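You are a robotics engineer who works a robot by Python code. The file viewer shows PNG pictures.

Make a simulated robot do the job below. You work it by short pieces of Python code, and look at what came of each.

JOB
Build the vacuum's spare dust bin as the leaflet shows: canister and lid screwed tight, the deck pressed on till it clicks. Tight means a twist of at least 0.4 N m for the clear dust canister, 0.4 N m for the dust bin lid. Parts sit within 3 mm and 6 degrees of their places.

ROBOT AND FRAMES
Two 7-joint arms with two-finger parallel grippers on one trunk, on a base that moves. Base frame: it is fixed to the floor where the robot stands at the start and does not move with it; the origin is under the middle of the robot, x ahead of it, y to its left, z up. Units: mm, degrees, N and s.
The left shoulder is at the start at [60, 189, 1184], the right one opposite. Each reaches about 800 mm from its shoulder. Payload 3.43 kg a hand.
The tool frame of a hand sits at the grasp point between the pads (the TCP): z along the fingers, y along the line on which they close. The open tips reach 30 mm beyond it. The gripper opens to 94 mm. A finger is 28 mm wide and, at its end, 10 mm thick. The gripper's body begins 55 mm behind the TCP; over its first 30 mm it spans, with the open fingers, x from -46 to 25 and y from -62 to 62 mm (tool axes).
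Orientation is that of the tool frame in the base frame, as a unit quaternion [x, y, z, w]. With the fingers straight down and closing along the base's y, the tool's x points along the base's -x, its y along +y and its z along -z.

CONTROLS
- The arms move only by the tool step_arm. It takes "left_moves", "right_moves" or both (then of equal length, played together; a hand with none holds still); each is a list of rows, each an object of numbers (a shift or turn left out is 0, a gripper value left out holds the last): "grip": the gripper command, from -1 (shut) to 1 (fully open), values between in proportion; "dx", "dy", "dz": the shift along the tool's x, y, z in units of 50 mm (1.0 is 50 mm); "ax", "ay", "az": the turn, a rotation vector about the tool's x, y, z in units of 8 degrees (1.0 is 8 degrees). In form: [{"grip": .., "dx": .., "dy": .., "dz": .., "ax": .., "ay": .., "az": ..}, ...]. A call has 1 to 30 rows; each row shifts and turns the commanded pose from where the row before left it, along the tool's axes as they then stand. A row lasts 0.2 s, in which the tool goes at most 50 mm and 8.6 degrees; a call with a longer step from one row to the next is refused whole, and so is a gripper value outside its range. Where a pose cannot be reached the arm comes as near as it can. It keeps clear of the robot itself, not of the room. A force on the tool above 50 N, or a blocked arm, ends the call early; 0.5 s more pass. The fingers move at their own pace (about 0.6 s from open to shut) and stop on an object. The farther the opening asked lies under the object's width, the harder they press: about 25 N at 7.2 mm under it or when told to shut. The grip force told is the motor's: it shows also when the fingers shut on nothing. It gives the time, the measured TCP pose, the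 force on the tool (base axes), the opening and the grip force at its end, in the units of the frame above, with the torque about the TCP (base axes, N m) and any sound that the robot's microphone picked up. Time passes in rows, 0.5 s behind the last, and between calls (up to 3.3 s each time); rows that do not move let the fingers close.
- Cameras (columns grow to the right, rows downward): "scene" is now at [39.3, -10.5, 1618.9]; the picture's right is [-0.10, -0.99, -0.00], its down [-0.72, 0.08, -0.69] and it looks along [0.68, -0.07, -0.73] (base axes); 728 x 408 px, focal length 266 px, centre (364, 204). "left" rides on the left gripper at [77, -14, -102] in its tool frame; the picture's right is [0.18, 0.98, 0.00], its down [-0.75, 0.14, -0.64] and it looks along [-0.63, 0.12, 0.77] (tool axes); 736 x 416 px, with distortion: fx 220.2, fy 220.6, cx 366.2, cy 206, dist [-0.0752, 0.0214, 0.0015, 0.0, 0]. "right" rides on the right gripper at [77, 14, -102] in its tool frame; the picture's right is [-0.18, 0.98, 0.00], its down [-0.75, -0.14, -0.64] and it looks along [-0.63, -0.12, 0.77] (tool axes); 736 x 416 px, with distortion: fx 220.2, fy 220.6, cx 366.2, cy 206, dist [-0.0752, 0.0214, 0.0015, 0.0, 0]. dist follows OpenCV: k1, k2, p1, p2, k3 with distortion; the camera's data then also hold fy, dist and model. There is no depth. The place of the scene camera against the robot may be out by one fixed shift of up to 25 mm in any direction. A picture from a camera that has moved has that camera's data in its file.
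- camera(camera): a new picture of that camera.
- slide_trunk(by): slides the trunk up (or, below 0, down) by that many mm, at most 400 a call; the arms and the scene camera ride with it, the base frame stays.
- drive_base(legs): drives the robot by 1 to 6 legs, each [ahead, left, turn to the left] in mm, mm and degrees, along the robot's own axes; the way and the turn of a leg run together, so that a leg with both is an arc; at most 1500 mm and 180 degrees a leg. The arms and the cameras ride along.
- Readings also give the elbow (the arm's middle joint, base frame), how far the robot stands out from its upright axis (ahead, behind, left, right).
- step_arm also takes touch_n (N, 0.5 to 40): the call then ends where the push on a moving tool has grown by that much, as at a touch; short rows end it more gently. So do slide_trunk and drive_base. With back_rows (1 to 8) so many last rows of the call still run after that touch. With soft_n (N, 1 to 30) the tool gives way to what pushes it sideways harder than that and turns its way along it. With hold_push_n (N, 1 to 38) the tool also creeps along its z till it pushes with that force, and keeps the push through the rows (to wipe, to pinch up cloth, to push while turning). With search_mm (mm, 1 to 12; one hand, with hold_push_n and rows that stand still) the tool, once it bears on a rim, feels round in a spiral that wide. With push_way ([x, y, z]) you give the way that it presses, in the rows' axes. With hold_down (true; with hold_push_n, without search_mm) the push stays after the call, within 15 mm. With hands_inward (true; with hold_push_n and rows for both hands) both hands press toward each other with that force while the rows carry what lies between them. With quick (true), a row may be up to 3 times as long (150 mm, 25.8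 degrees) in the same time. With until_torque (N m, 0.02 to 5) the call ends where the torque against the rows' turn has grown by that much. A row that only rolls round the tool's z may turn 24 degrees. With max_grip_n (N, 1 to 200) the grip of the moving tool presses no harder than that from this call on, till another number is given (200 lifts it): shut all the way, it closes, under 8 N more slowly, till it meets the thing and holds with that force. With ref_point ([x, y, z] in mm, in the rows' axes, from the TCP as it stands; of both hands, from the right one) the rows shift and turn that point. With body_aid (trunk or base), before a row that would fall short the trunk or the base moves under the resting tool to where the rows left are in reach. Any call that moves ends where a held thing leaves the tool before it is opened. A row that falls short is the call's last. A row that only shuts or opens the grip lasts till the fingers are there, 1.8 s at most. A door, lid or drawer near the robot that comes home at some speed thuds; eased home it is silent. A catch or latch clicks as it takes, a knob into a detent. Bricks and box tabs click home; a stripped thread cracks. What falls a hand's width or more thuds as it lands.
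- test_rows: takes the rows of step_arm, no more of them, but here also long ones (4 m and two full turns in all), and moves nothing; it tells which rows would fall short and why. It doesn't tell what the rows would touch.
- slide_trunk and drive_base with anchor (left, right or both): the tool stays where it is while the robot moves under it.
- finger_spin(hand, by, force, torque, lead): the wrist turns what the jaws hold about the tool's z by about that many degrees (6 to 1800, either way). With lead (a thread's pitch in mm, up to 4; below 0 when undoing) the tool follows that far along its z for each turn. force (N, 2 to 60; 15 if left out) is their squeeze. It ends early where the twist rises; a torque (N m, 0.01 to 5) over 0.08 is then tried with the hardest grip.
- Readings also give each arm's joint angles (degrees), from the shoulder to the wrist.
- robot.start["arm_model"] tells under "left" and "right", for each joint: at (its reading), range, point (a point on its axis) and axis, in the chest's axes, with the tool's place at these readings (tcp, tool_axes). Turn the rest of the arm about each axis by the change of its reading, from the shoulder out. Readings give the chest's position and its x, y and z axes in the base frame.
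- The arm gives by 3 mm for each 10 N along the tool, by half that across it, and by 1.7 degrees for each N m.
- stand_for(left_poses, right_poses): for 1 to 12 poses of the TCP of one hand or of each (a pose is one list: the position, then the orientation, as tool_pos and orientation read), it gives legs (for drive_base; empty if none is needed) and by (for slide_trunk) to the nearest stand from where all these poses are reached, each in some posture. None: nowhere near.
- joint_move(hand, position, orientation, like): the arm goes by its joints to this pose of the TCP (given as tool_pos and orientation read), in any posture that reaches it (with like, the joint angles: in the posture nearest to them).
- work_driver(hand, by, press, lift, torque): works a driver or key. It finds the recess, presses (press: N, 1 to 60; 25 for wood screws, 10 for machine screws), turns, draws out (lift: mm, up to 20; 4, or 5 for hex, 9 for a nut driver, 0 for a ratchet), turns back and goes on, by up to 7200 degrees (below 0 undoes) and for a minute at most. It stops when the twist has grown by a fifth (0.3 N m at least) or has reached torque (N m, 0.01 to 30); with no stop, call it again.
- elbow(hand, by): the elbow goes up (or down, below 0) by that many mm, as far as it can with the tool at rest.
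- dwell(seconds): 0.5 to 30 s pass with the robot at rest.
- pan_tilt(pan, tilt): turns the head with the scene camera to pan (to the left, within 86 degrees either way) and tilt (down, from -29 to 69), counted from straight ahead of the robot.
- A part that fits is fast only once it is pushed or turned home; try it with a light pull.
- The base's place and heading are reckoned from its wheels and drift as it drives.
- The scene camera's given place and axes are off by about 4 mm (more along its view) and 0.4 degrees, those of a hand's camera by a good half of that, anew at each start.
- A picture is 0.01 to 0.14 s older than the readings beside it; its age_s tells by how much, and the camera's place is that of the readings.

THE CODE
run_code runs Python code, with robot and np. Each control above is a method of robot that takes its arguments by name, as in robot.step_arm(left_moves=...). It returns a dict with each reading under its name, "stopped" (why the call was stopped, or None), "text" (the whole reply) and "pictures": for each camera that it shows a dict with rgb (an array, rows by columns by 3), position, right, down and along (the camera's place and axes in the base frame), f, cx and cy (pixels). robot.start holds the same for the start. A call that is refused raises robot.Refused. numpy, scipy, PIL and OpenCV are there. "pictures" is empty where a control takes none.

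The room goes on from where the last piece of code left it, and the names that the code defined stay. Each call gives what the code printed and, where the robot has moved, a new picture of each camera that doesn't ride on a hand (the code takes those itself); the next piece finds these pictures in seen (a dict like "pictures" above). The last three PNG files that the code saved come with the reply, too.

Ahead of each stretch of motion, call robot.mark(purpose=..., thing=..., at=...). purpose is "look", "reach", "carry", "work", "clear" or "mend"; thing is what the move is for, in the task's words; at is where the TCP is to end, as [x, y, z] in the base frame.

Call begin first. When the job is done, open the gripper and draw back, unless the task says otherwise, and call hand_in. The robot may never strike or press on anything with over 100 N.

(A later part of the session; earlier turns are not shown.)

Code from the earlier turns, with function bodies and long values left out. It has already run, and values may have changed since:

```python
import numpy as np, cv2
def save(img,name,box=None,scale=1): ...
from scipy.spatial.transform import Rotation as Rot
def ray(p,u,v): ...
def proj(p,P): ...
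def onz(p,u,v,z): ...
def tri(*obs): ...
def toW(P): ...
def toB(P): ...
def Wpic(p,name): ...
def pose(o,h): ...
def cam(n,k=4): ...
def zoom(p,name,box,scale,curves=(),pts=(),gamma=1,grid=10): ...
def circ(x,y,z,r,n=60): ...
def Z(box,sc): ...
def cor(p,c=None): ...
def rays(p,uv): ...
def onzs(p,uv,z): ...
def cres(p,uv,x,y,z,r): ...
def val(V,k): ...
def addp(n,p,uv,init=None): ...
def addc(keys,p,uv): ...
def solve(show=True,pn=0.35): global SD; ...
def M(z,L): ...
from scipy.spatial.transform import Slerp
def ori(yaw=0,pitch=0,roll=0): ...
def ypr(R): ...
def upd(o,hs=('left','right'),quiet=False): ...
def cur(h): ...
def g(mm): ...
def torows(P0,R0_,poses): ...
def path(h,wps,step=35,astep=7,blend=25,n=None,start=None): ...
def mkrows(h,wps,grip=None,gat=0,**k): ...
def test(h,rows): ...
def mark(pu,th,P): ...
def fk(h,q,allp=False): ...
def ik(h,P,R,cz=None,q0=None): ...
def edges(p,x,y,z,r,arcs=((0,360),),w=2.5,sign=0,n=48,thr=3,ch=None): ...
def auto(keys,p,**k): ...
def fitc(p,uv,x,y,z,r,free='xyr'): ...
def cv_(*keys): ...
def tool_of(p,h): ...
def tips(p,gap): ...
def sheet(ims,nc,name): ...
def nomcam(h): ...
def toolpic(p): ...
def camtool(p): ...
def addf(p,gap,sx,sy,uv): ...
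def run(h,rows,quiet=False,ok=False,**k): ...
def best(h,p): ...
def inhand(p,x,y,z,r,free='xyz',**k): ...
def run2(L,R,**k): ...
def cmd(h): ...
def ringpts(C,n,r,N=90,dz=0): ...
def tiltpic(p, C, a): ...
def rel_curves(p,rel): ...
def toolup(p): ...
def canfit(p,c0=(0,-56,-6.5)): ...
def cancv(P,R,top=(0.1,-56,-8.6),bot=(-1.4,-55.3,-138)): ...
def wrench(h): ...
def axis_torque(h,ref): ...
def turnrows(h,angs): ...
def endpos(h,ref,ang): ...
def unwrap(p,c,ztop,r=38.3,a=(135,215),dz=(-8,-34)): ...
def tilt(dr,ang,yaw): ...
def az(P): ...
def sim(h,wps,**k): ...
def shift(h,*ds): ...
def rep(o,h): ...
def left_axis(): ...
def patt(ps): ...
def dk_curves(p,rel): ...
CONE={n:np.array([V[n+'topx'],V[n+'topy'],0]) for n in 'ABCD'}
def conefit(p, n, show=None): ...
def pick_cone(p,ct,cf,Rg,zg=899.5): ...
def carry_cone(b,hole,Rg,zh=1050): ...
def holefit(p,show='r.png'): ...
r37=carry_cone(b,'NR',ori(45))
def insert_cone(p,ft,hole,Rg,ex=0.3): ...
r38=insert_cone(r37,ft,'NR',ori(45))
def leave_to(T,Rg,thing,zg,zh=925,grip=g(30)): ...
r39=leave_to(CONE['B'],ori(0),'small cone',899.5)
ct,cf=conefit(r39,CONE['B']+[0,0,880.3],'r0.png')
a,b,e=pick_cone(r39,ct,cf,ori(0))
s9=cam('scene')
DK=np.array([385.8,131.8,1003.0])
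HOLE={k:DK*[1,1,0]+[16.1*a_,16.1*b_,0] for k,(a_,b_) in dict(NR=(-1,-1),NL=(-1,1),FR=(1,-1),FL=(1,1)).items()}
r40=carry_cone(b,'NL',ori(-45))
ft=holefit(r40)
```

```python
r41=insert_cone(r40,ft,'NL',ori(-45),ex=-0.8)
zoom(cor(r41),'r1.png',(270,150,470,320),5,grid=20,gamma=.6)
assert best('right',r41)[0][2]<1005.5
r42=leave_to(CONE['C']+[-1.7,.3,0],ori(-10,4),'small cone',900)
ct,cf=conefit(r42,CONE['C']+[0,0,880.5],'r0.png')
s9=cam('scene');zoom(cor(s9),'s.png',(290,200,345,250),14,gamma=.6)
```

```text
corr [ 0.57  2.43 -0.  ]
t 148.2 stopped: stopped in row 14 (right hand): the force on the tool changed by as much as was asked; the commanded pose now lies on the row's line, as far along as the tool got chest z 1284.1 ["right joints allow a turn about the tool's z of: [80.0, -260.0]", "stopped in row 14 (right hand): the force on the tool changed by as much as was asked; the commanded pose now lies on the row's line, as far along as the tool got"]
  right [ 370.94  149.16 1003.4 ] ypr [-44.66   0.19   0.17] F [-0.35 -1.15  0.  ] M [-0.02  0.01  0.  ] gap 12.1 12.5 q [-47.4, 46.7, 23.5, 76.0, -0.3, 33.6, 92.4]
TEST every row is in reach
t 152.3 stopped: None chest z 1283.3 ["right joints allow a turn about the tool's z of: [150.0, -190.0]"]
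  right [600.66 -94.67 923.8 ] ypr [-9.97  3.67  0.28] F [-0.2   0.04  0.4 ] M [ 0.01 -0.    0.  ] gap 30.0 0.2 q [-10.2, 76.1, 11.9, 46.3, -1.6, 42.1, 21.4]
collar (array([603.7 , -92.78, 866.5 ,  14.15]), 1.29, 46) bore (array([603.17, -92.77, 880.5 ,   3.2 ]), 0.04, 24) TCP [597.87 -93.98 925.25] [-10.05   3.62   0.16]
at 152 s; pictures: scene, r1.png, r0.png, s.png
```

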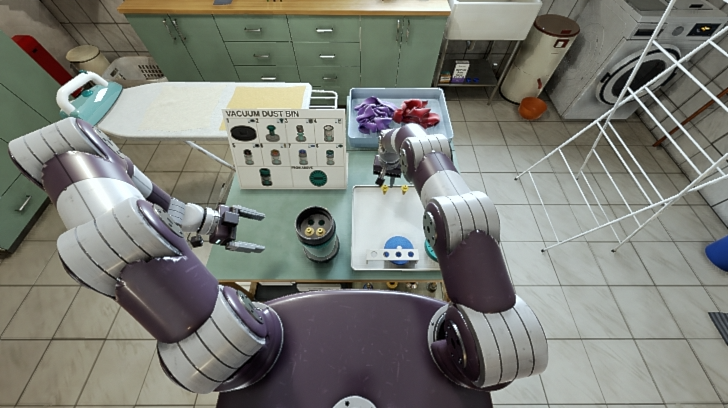

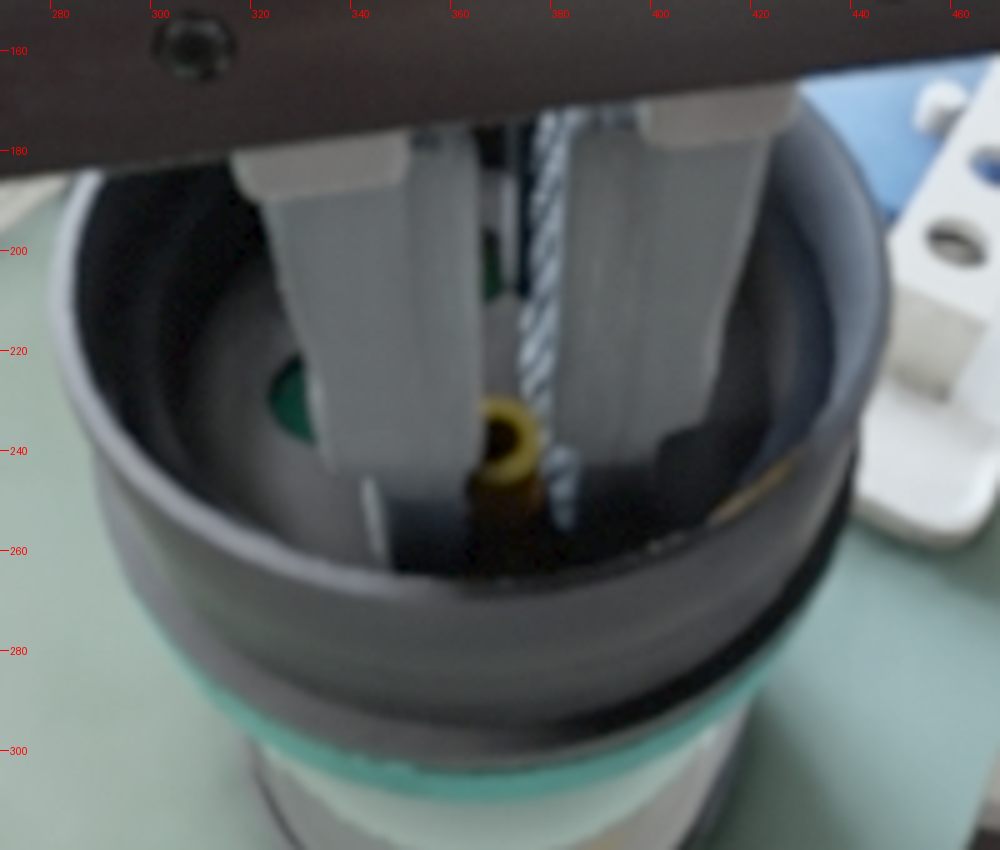

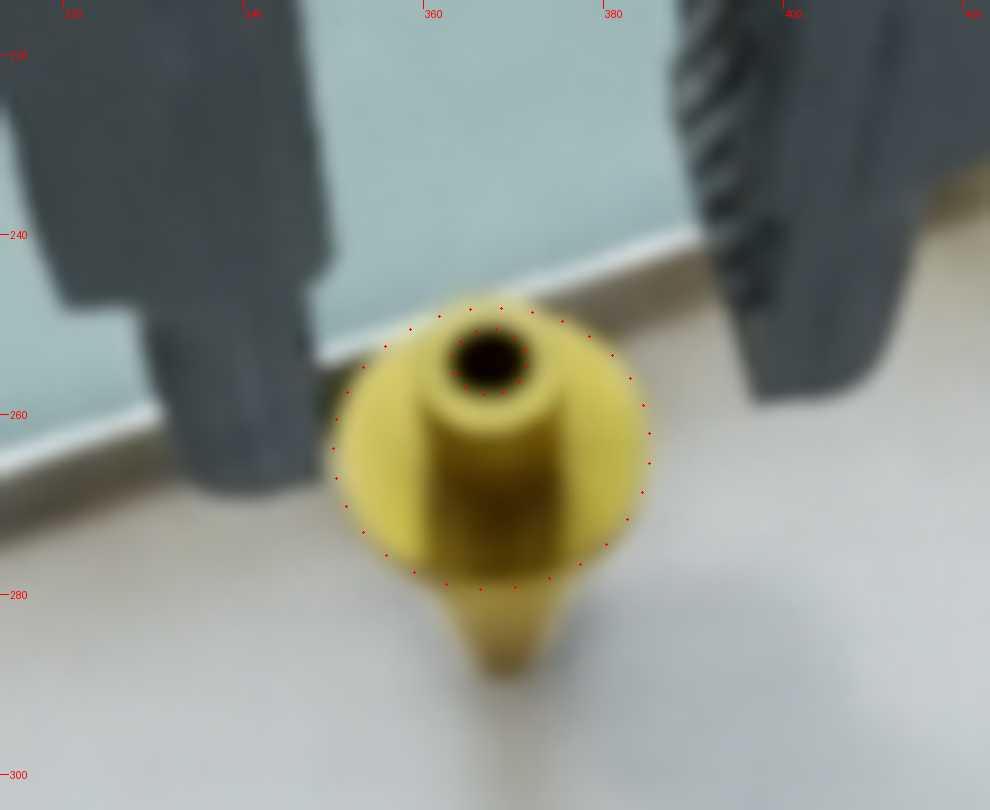

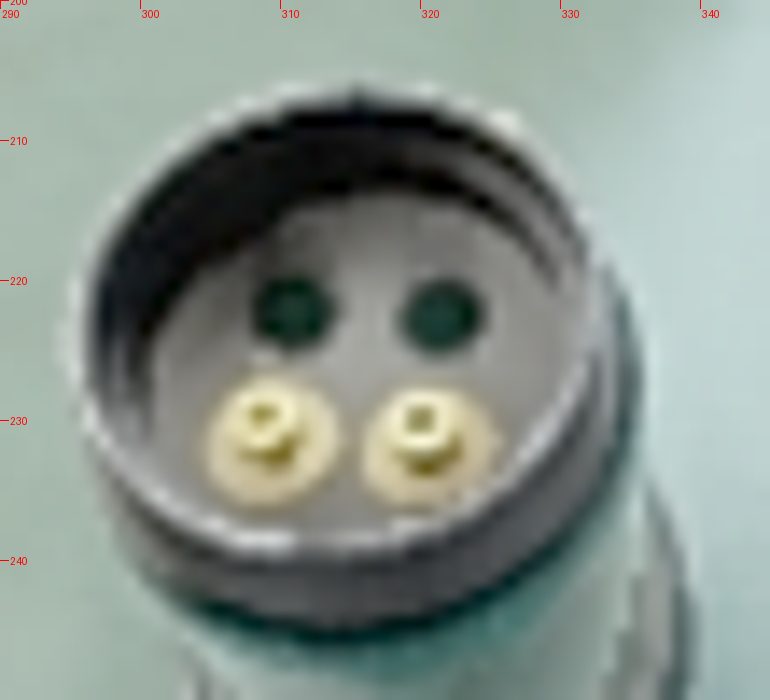

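```python
import inspect
print(ct,cf)
print(cur('right'),cmd('right'))
```

```text
[603.17 -92.77 880.5 ] [603.7  -92.78 866.5   14.15]
(array([600.66, -94.67, 923.8 ]), array([[-0.98,  0.17,  0.06],
       [ 0.17,  0.98, -0.01],
       [-0.06,  0.  , -1.  ]])) (array([600.66, -94.67, 923.8 ]), array([[-0.98,  0.17,  0.06],
       [ 0.17,  0.98, -0.01],
       [-0.06,  0.  , -1.  ]]))
at 152 s; pictures: none, as the robot has not moved
```

```python
a,b,e=pick_cone(r42,ct,cf,ori(-10,4),zg=900)
print(e, b is None)
```

```text
collar (array([603.15, -91.21, 866.3 ,  13.91]), 1.15, 44) bore (array([602.34, -91.02, 880.3 ,   3.25]), 0.1, 24) TCP [602.94 -91.16 898.87] [-10.02   4.12  -0.2 ]
tube top in tool [ 1.94  0.1  18.48]
t 155.0 stopped: None chest z 1283.3 ["right joints allow a turn about the tool's z of: [150.0, -190.0]"]
  right [602.98 -92.92 899.8 ] ypr [-10.07   4.24  -0.19] F [ 1.05 -0.84  1.  ] M [ 0.04 -0.01 -0.01] gap 12.0 10.5 q [-10.5, 82.5, 9.6, 40.9, -2.4, 43.0, 22.3]
t 156.0 stopped: None chest z 1283.3 ["right joints allow a turn about the tool's z of: [150.0, -190.0]"]
  right [603.7  -92.87 913.7 ] ypr [-10.08   4.13   0.04] F [0.06 0.29 0.2 ] M [0.02 0.02 0.  ] gap 12.0 10.4 q [-10.4, 79.0, 10.6, 43.5, -2.0, 42.9, 22.0]
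collar (array([603.72, -90.41, 881.95,  16.24]), 1.14, 13) bore (array([602.45, -91.05, 895.95,   3.46]), 0.35, 15) TCP [602.42 -92.45 914.53] [-10.12   4.05   0.01]
tube top in tool [ 1.53  1.38 18.51]
[ 1.53  1.38 18.51] False
at 156 s; pictures: scene, r.png
```

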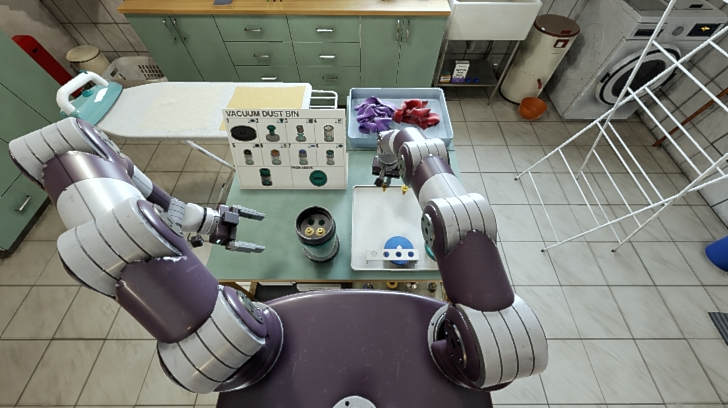

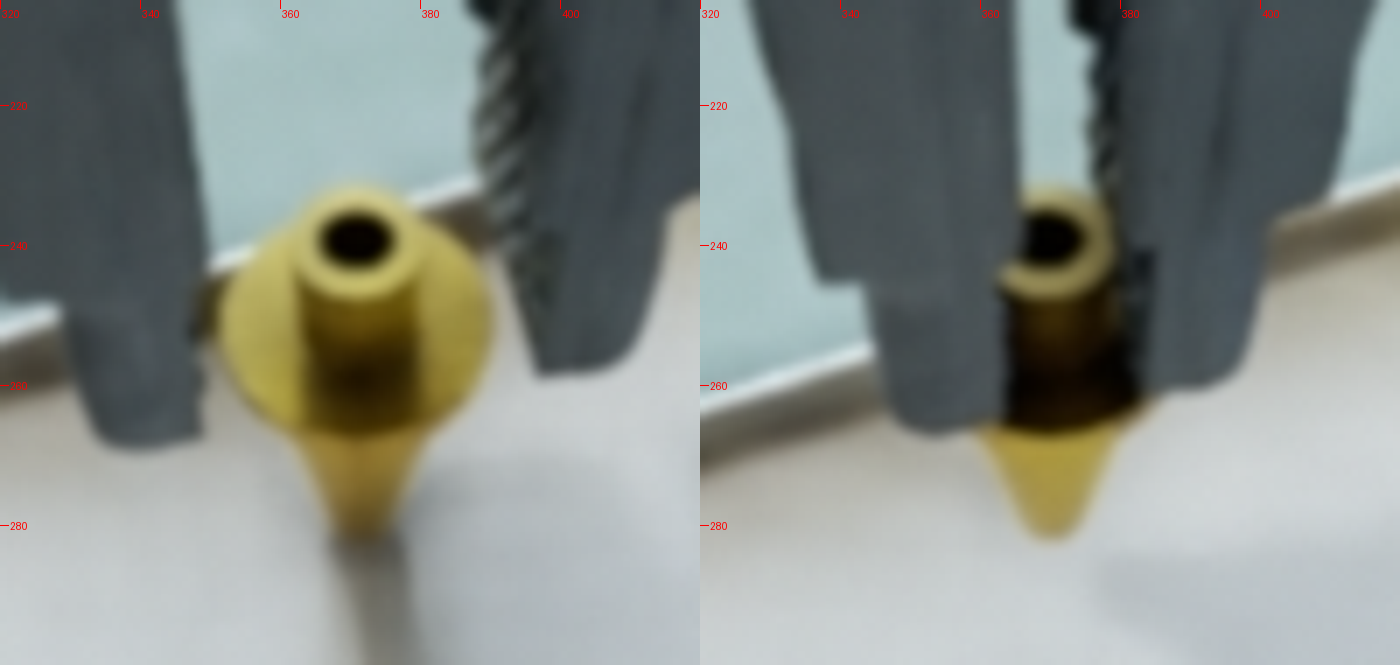

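```python
p=carry_cone(b,'FR',ori(-45,4)); ft=holefit(p); print(ft)
```

```text
TEST every row is in reach
t 159.5 stopped: None chest z 1282.9 ["right joints allow a turn about the tool's z of: [70.0, -260.0]"]
  right [ 399.1   119.65 1050.2 ] ypr [-45.05   4.35  -0.15] F [-0.34 -0.64 -0.8 ] M [-0.   -0.02  0.01] gap 12.0 10.3 q [-43.9, 39.7, 24.2, 77.5, -6.9, 38.6, 94.3]
fit (array([ 386.78,  132.67, 1003.  ,   51.95]), 0.39, 29) in tool [22.9   0.35 45.4 ]
[ 386.78  132.67 1003.     51.95]
at 160 s; pictures: scene, r.png
```

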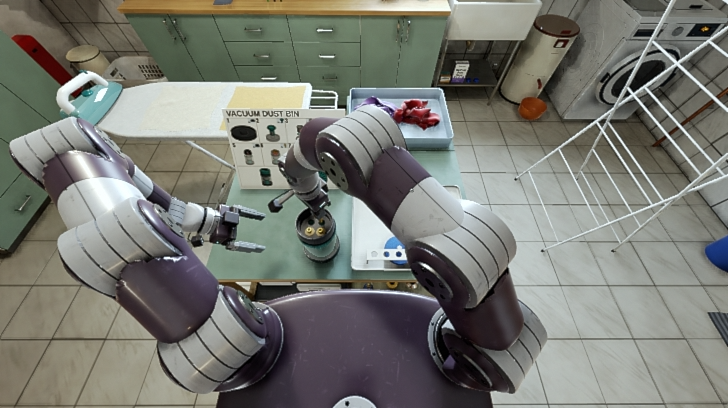

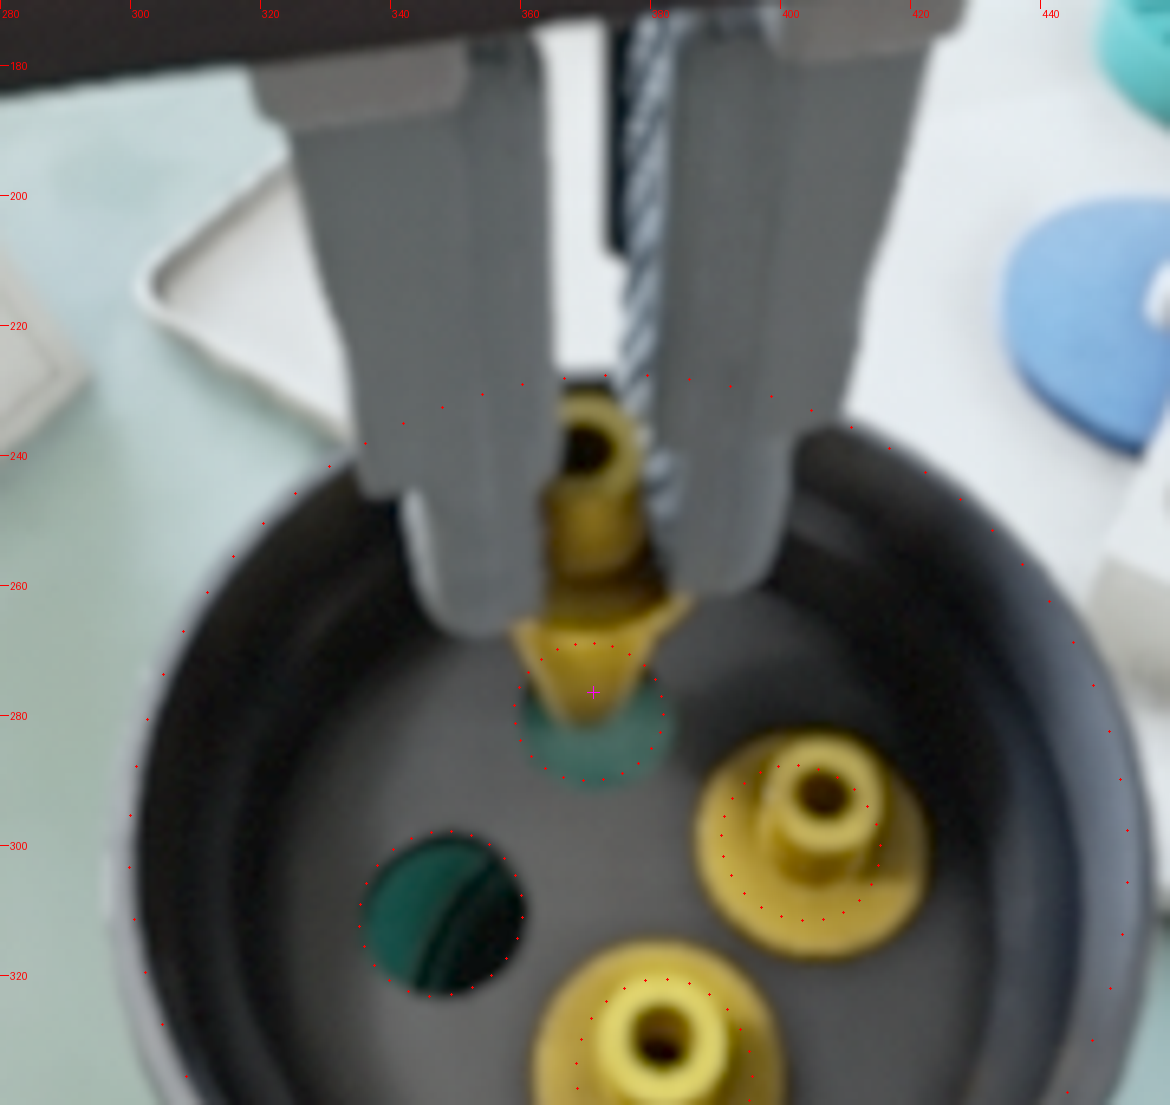

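```python
q_=insert_cone(p,ft,'FR',ori(-45,4),ex=1.2)
zoom(cor(q_),'r.png',(280,170,460,360),6,grid=20,gamma=.6)
```

```text
corr [ 2.28 -1.76 -0.  ]
t 162.8 stopped: stopped in row 14 (right hand): the force on the tool changed by as much as was asked; the commanded pose now lies on the row's line, as far along as the tool got chest z 1282.9 ["right joints allow a turn about the tool's z of: [70.0, -260.0]", "stopped in row 14 (right hand): the force on the tool changed by as much as was asked; the commanded pose now lies on the row's line, as far along as the tool got"]
  right [ 403.77  116.61 1001.9 ] ypr [-45.17   3.81   0.06] F [-0.05  0.73 -0.6 ] M [-0.03 -0.01  0.03] gap 12.0 10.1 q [-43.3, 45.7, 25.8, 74.5, -6.9, 33.8, 94.2]
at 163 s; pictures: scene, r.png
```

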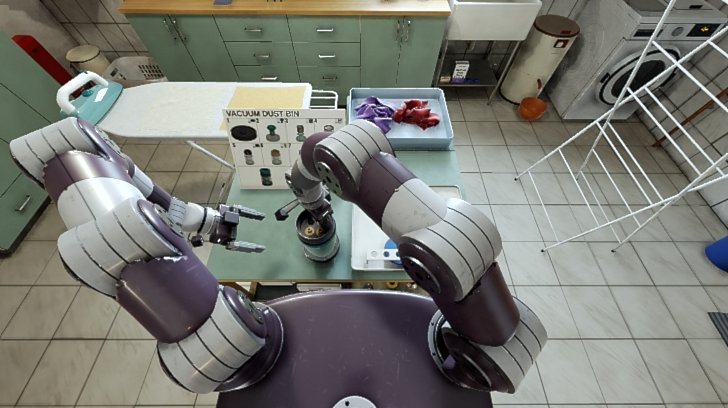

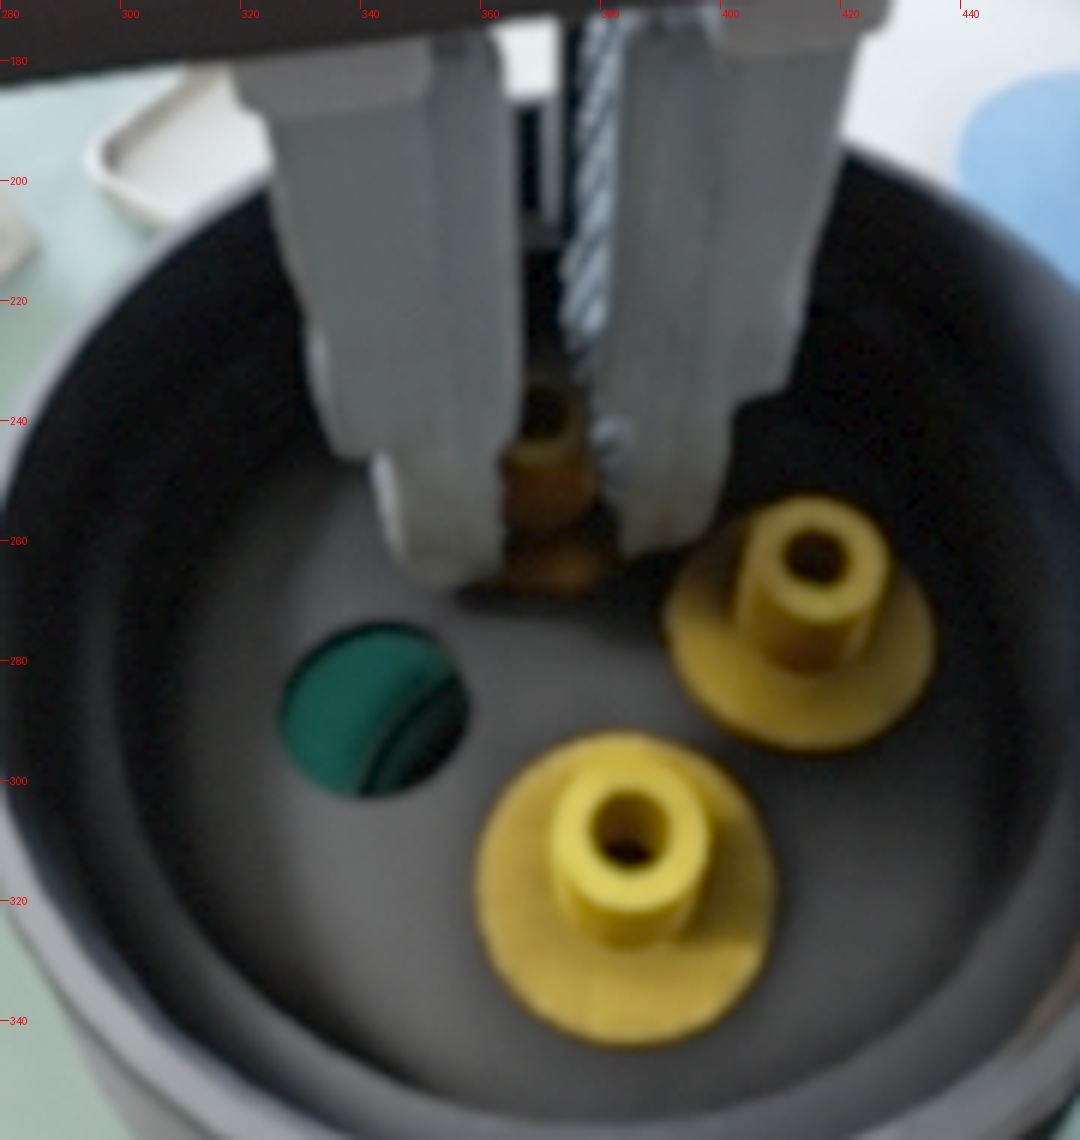

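```python
r45=leave_to(CONE['D']+[-1.7,0,0],ori(0,4),'small cone',900)
ct,cf=conefit(r45,np.r_[CONE['D'][:2],880.5],'r.png')
s=cam('scene');zoom(cor(s),'s.png',(280,180,460,290),6,grid=20,gamma=.7)
```

```text
TEST every row is in reach
t 166.8 stopped: None chest z 1283.2 ["right joints allow a turn about the tool's z of: [170.0, -170.0]"]
  right [ 602.01 -167.96  924.2 ] ypr [0.25 3.95 0.27] F [ 0.08 -1.04 -0.6 ] M [ 0.02 -0.   -0.03] gap 29.7 0.1 q [-1.9, 73.9, 14.0, 47.8, 0.2, 40.4, 1.5]
collar (array([ 602.73, -168.65,  866.5 ,   13.92]), 1.02, 47) bore (array([ 602.01, -168.54,  880.5 ,    3.22]), 0.07, 24) TCP [ 601.92 -168.57  923.92] [0.32 3.81 0.22]
at 167 s; pictures: scene, r.png, s.png
```

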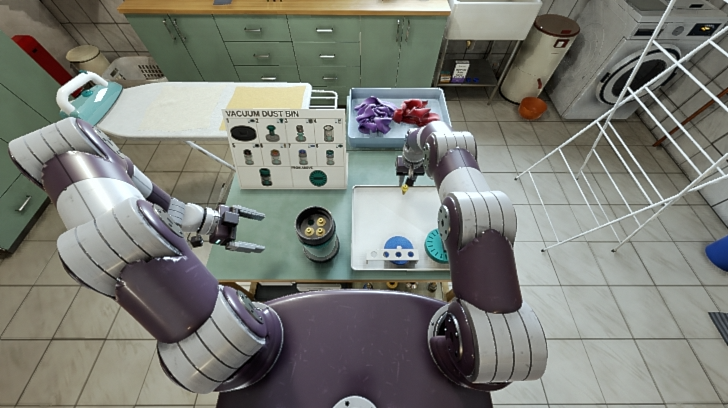

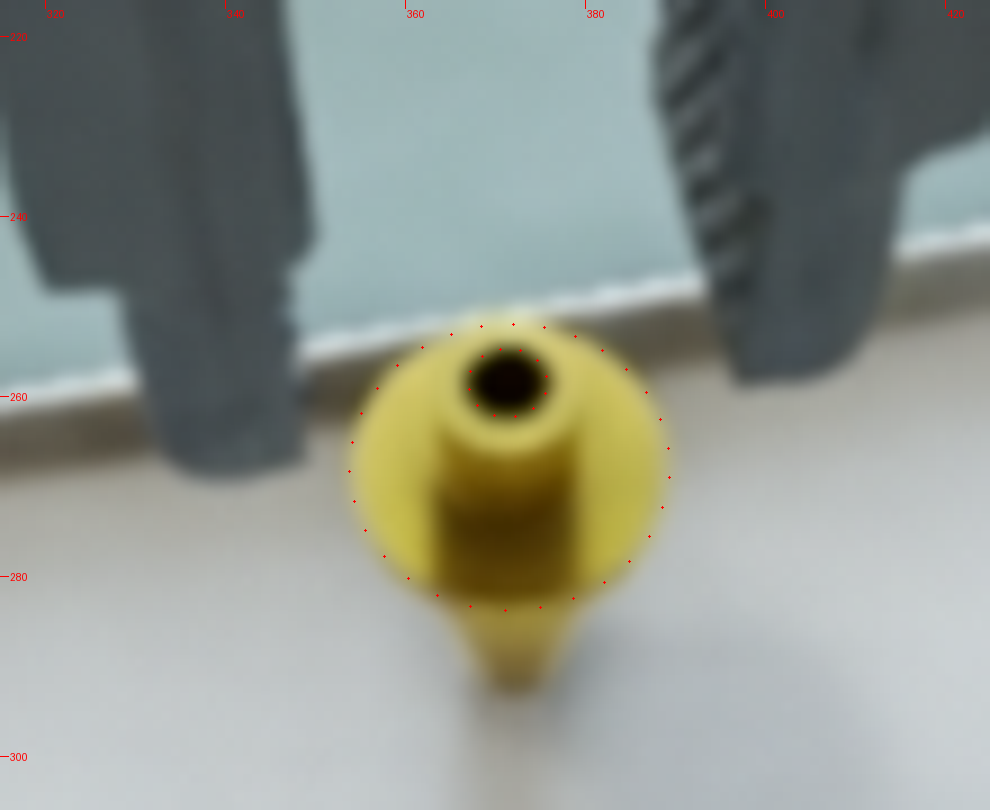

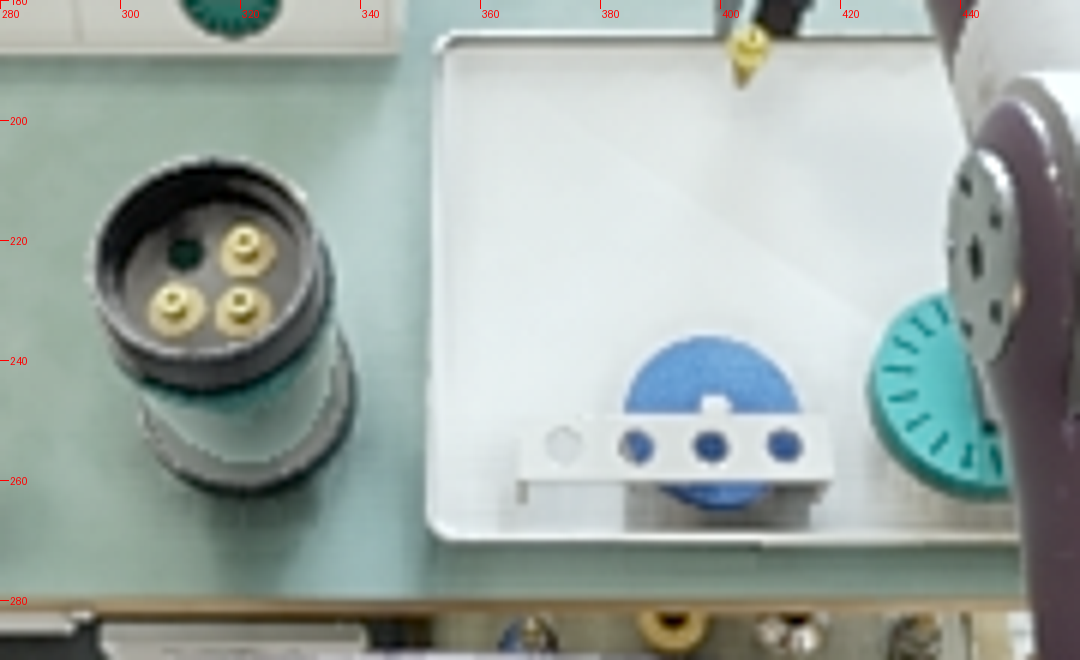

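```python
a,b,e=pick_cone(r45,ct,cf,ori(0,4),zg=900)
print(e, b is None)
if b is not None and abs(e[2]-19)<3 and abs(e[0])<3.5:
    eD=e
    p=carry_cone(b,'FL',ori(45,4)); ft=holefit(p,'r2.png'); print(ft)
```

```text
collar (array([ 601.94, -168.61,  866.3 ,   14.09]), 1.29, 45) bore (array([ 601.29, -168.48,  880.3 ,    3.26]), 0.12, 24) TCP [ 600.51 -168.35  901.78] [-0.09  4.07 -0.1 ]
tube top in tool [ 0.74 -0.1  21.48]
t 169.7 stopped: None chest z 1283.2 ["right joints allow a turn about the tool's z of: [170.0, -170.0]"]
  right [ 602.1 -169.   901.5] ypr [-0.08  4.24 -0.21] F [-0.08  1.04  0.  ] M [-0.01  0.    0.  ] gap 12.0 10.4 q [-2.1, 77.8, 13.5, 45.1, -0.4, 39.2, 2.5]
t 170.7 stopped: None chest z 1283.2 ["right joints allow a turn about the tool's z of: [170.0, -170.0]"]
  right [ 601.45 -167.74  916.7 ] ypr [-0.07  4.23 -0.33] F [-0.17  0.14 -0.3 ] M [ 0.02 -0.01  0.  ] gap 12.0 9.9 q [-2.2, 74.5, 14.3, 47.5, -0.6, 39.4, 2.7]
collar (array([ 602.08, -165.03,  882.29,   16.61]), 1.33, 14) bore (array([ 601.43, -166.47,  896.29,    3.42]), 0.19, 12) TCP [ 600.21 -168.29  917.76] [-0.05  4.11 -0.2 ]
tube top in tool [ 0.33  1.9  21.5 ]
[ 0.33  1.9  21.5 ] False
TEST every row is in reach
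t 174.6 stopped: None chest z 1283.4 ["right joints allow a turn about the tool's z of: [170.0, -170.0]"]
  right [ 402.16  147.42 1050.6 ] ypr [44.84  4.21  0.07] F [-0.89  0.6  -0.3 ] M [ 0.03 -0.04  0.  ] gap 11.9 12.3 q [-44.4, 40.4, 24.0, 75.9, 0.2, 35.2, -0.5]
fit (array([ 386.41,  132.76, 1003.  ,   51.95]), 0.6, 42) in tool [25.35 -0.72 46.31]
[ 386.41  132.76 1003.     51.95]
at 175 s; pictures: scene, r.png, r2.png
```

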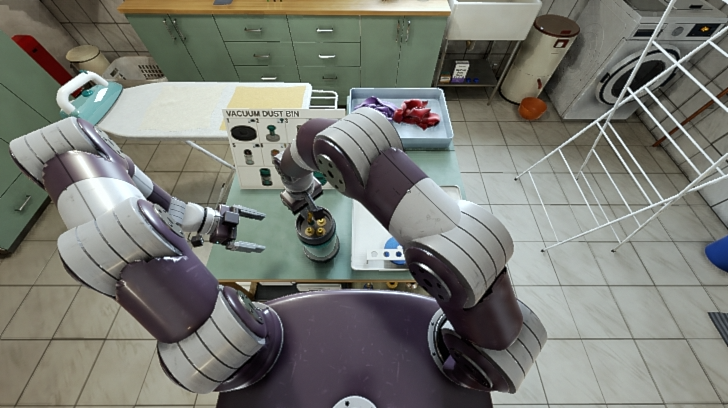

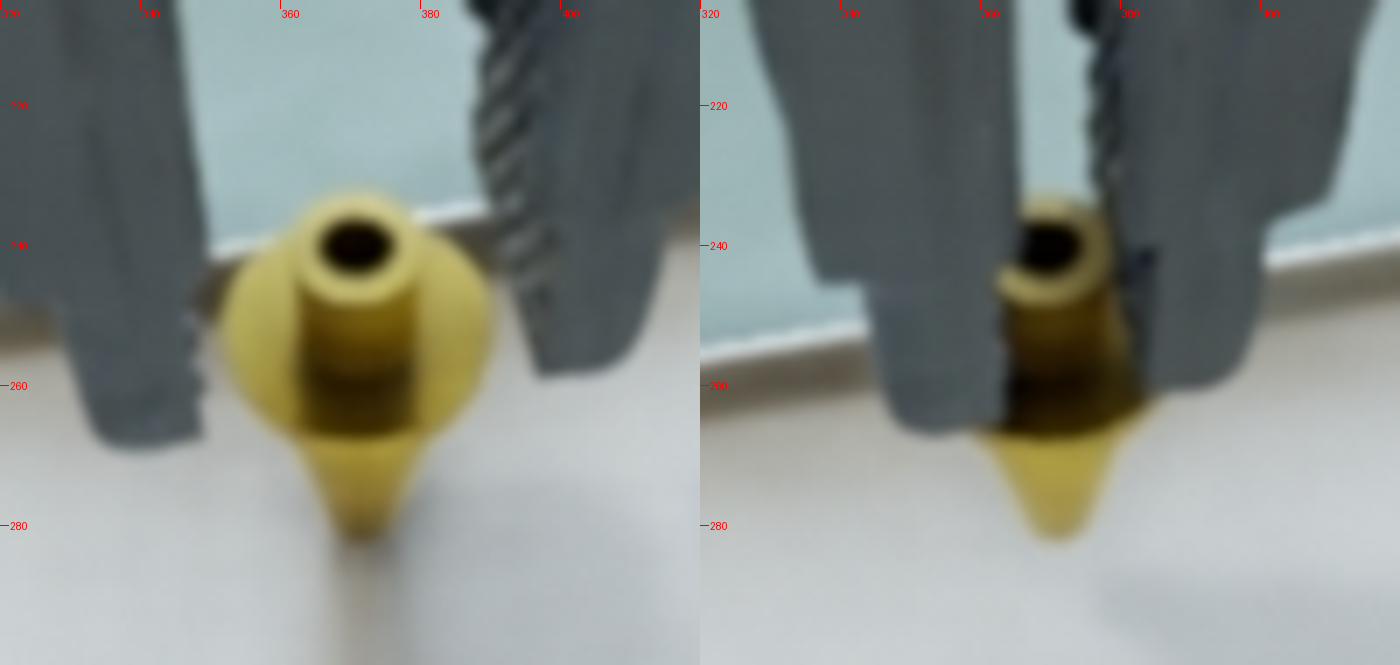

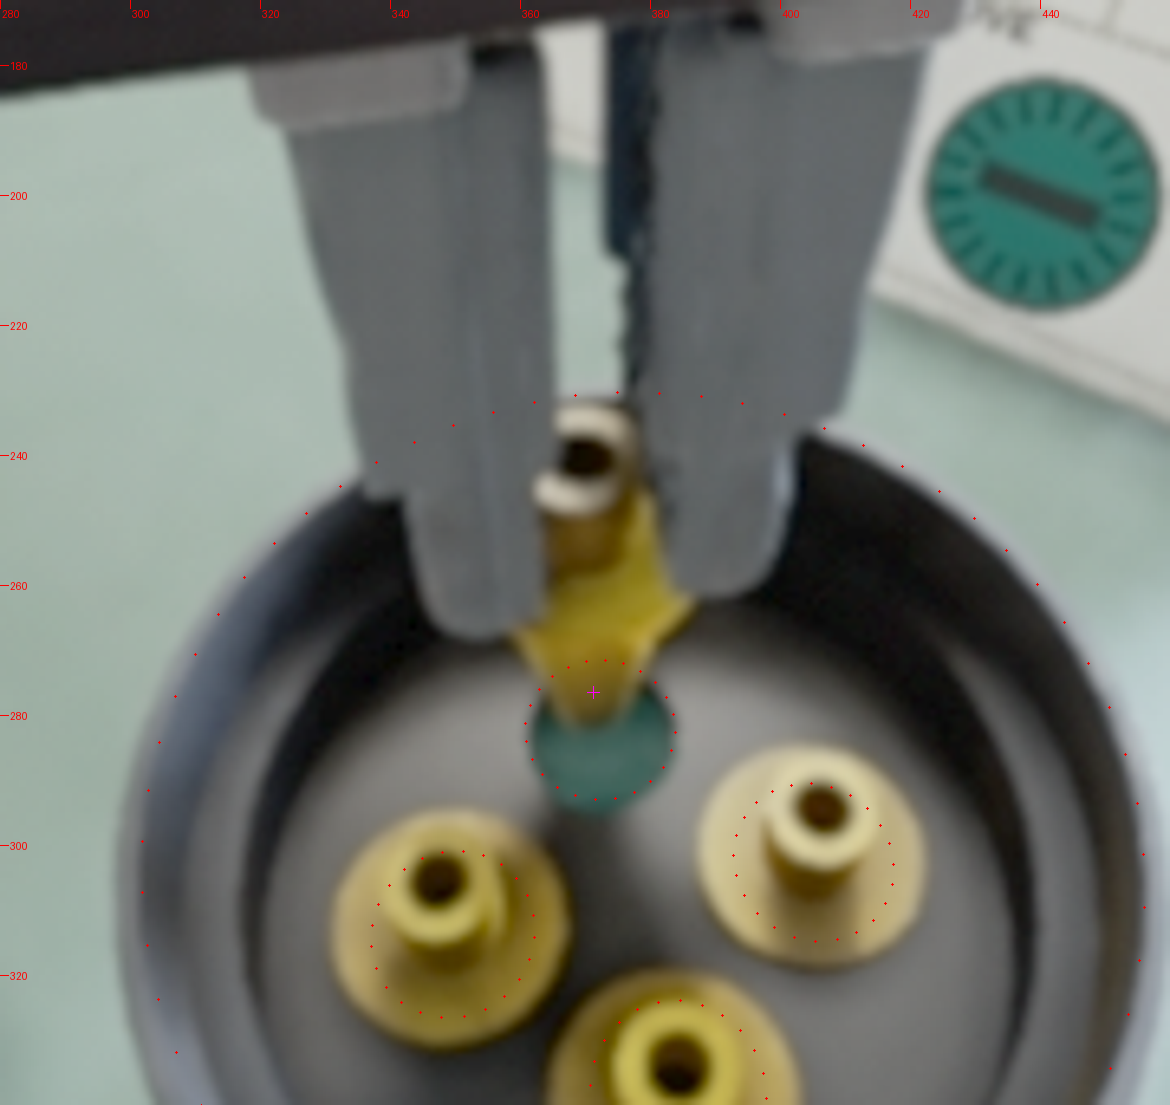

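```python
q_=insert_cone(p,ft,'FL',ori(45,4),ex=1.0)
zoom(cor(q_),'r.png',(280,170,460,360),6,grid=20,gamma=.6)
zoom(cor(r45),'r2.png',(0,0,736,416),2,grid=50)
```

```text
corr [ 0.61 -0.33 -0.  ]
t 177.5 stopped: stopped in row 12 (right hand): the force on the tool changed by as much as was asked; the commanded pose now lies on the row's line, as far along as the tool got chest z 1283.4 ["right joints allow a turn about the tool's z of: [170.0, -170.0]", "stopped in row 12 (right hand): the force on the tool changed by as much as was asked; the commanded pose now lies on the row's line, as far along as the tool got"]
  right [ 401.97  147.97 1004.1 ] ypr [45.25  3.95  0.06] F [-0.15 -0.68 -0.7 ] M [-0.01  0.    0.  ] gap 11.9 12.8 q [-44.3, 46.5, 25.3, 72.7, 0.2, 31.5, -1.0]
at 177 s; pictures: scene, r.png, r2.png
```

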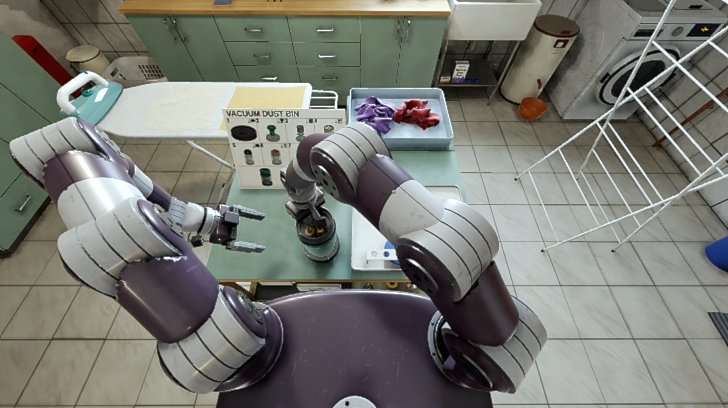

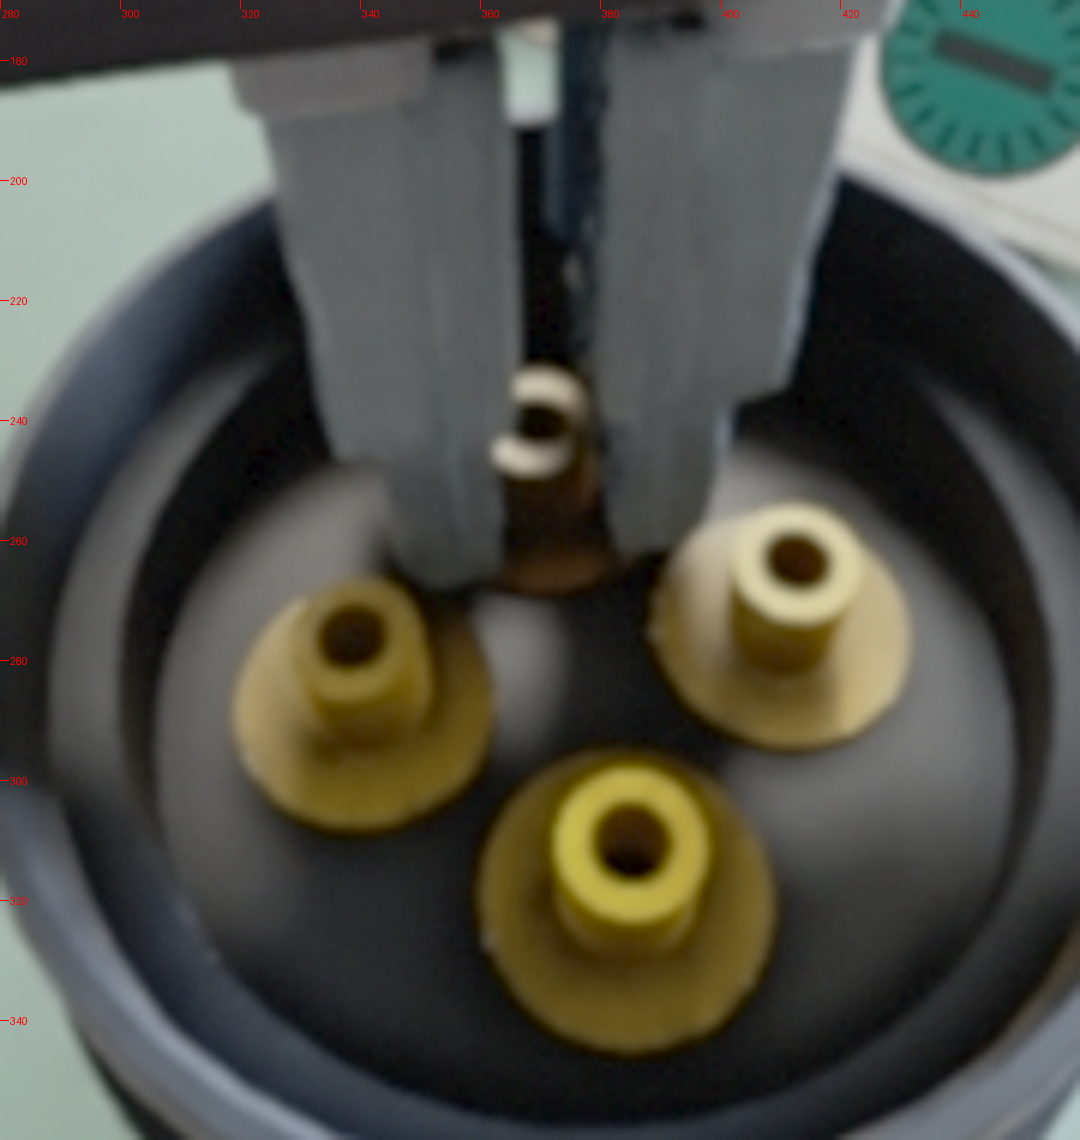

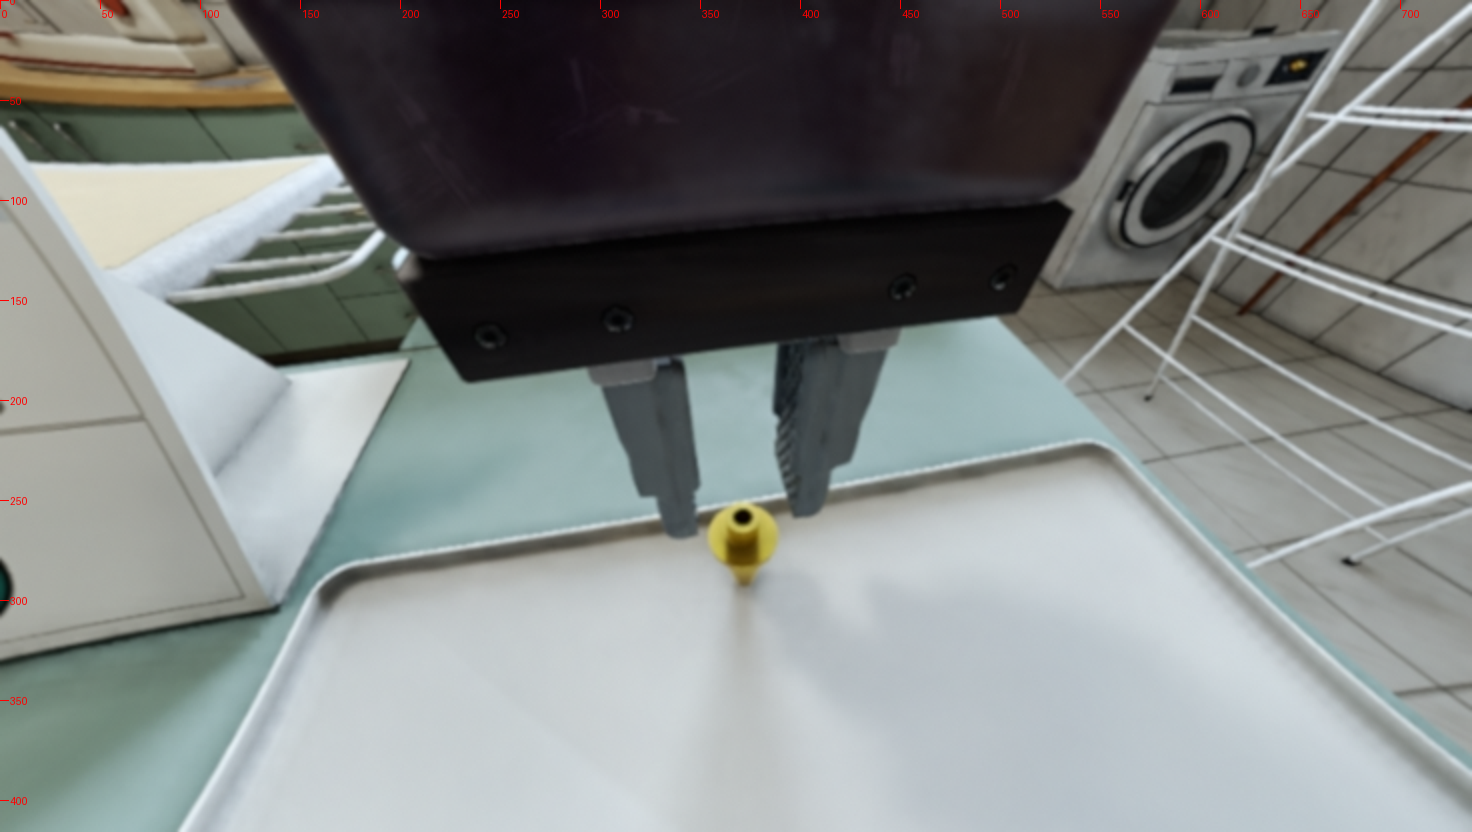

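```python
KN=np.array([368.5,-133.4,853.])
cands=[]
for n,v in list(globals().items()):
    if isinstance(v,dict) and 'rgb' in v and 'position' in v and n[0] in 'rl' and n[1:].isdigit():
        try:
            q=cor(v);uv=proj(q,KN)[0];d=KN-np.array(q['position'])
            if d@np.array(q['along'])>0 and 20<uv[0]<716 and 20<uv[1]<400: cands.append((n,uv.round(),np.array(q['position']).round(),round(np.linalg.norm(d))))
        except Exception as ex: print(n,ex)
for c in cands: print(c)
ims=[]
for n in ('r1','r6','r23','r29','l7','l8'):
    q=cor(globals()[n]);uv=proj(q,KN)[0]
    ims.append(zoom(q,None,(int(uv[0])-70,int(uv[1])-55,int(uv[0])+70,int(uv[1])+55),4,grid=20,pts=[KN]))
sheet(ims,3,'r.png')
```

```text
l0 'name'
r0 'name'
('l1', array([571., 376.]), array([ 316.,  128., 1201.]), 438)
('r1', array([321., 329.]), array([ 273., -204., 1271.]), 435)
('r2', array([321., 329.]), array([ 273., -204., 1271.]), 435)
('l7', array([712., 178.]), array([305., 150., 960.]), 310)
('l8', array([546., 319.]), array([ 407.,   24., 1056.]), 260)
('l9', array([602., 329.]), array([ 422.,   14., 1007.]), 220)
('l10', array([602., 328.]), array([ 422.,   15., 1007.]), 221)
('l11', array([563., 339.]), array([ 423.,   14., 1045.]), 248)
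('r3', array([321., 328.]), array([ 273., -203., 1271.]), 434)
('l12', array([558., 185.]), array([ 317.,  172., 1036.]), 360)
('l13', array([570., 173.]), array([ 318.,  169., 1014.]), 346)
('l14', array([570., 171.]), array([ 316.,  170., 1012.]), 347)
('r4', array([320., 329.]), array([ 273., -204., 1271.]), 434)
('l18', array([533., 229.]), array([ 304.,  182., 1062.]), 384)
('r5', array([321., 329.]), array([ 273., -203., 1271.]), 435)
('l19', array([540., 223.]), array([ 305.,  179., 1045.]), 372)
('l20', array([539., 223.]), array([ 305.,  181., 1046.]), 374)
('r6', array([302., 303.]), array([ 433., -225., 1118.]), 288)
('r7', array([286., 283.]), array([ 437., -231., 1066.]), 244)
('r8', array([285., 283.]), array([ 436., -231., 1066.]), 244)
('r9', array([291., 288.]), array([ 434., -230., 1078.]), 254)
('r10', array([254., 281.]), array([ 478.,   91., 1224.]), 448)
('l22', array([652., 261.]), array([ 310.,  380., 1149.]), 595)
('r11', array([211., 243.]), array([ 478.,   95., 1092.]), 348)
('l23', array([652., 261.]), array([ 310.,  380., 1149.]), 596)
('r12', array([212., 239.]), array([ 482.,   90., 1090.]), 345)
('l24', array([652., 261.]), array([ 310.,  380., 1149.]), 596)
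('r13', array([211., 239.]), array([ 481.,   89., 1087.]), 342)
('l25', array([652., 261.]), array([ 310.,  380., 1149.]), 595)
('r14', array([206., 233.]), array([ 482.,   90., 1076.]), 335)
('l26', array([652., 261.]), array([ 310.,  380., 1149.]), 596)
('l27', array([652., 261.]), array([ 309.,  380., 1149.]), 595)
('r16', array([334., 142.]), array([ 480.,  181., 1073.]), 400)
('l28', array([650., 260.]), array([ 310.,  379., 1149.]), 594)
('r17', array([277., 165.]), array([ 488.,  142., 1073.]), 372)
('l29', array([650., 260.]), array([ 310.,  379., 1149.]), 594)
('r18', array([277., 166.]), array([ 489.,  142., 1069.]), 371)
('l30', array([651., 261.]), array([ 311.,  379., 1149.]), 594)
('r21', array([663., 272.]), array([ 302.,  197., 1072.]), 402)
('l31', array([650., 260.]), array([ 310.,  379., 1149.]), 595)
('r22', array([624., 234.]), array([ 314.,  213., 1073.]), 414)
('l32', array([652., 259.]), array([ 308.,  381., 1148.]), 596)
('l33', array([538., 207.]), array([206., 247., 913.]), 417)
('r23', array([623., 232.]), array([ 313.,  214., 1072.]), 414)
('r24', array([623., 232.]), array([ 314.,  214., 1072.]), 415)
('l34', array([547., 206.]), array([222., 232., 908.]), 398)
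('l35', array([547., 206.]), array([223., 232., 903.]), 397)
('l36', array([546., 208.]), array([222., 235., 902.]), 399)
('r25', array([621., 232.]), array([ 315.,  212., 1072.]), 413)
('l37', array([547., 210.]), array([223., 235., 902.]), 399)
('r26', array([610., 225.]), array([ 319.,  216., 1072.]), 415)
('r27', array([602., 222.]), array([ 321.,  216., 1072.]), 416)
('r28', array([596., 216.]), array([ 323.,  217., 1072.]), 416)
('l38', array([546., 209.]), array([223., 234., 901.]), 398)
('r29', array([252., 178.]), array([ 478., -361., 1033.]), 310)
('l39', array([409., 261.]), array([ 319.,  417., 1022.]), 578)
('r30', array([240., 148.]), array([ 475., -364.,  991.]), 289)
('r31', array([240., 148.]), array([ 475., -364.,  991.]), 289)
('r32', array([247., 160.]), array([ 475., -365., 1008.]), 298)
('l40', array([408., 261.]), array([ 319.,  418., 1022.]), 579)
('l41', array([408., 261.]), array([ 319.,  418., 1022.]), 579)
('l42', array([408., 261.]), array([ 318.,  418., 1024.]), 580)
('l43', array([408., 261.]), array([ 318.,  417., 1023.]), 579)
('r39', array([509., 309.]), array([ 343.,  -20., 1027.]), 209)
('r40', array([451., 186.]), array([ 327.,  213., 1152.]), 459)
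('r41', array([460., 168.]), array([ 325.,  215., 1107.]), 433)
at 177 s; pictures: r.png
```

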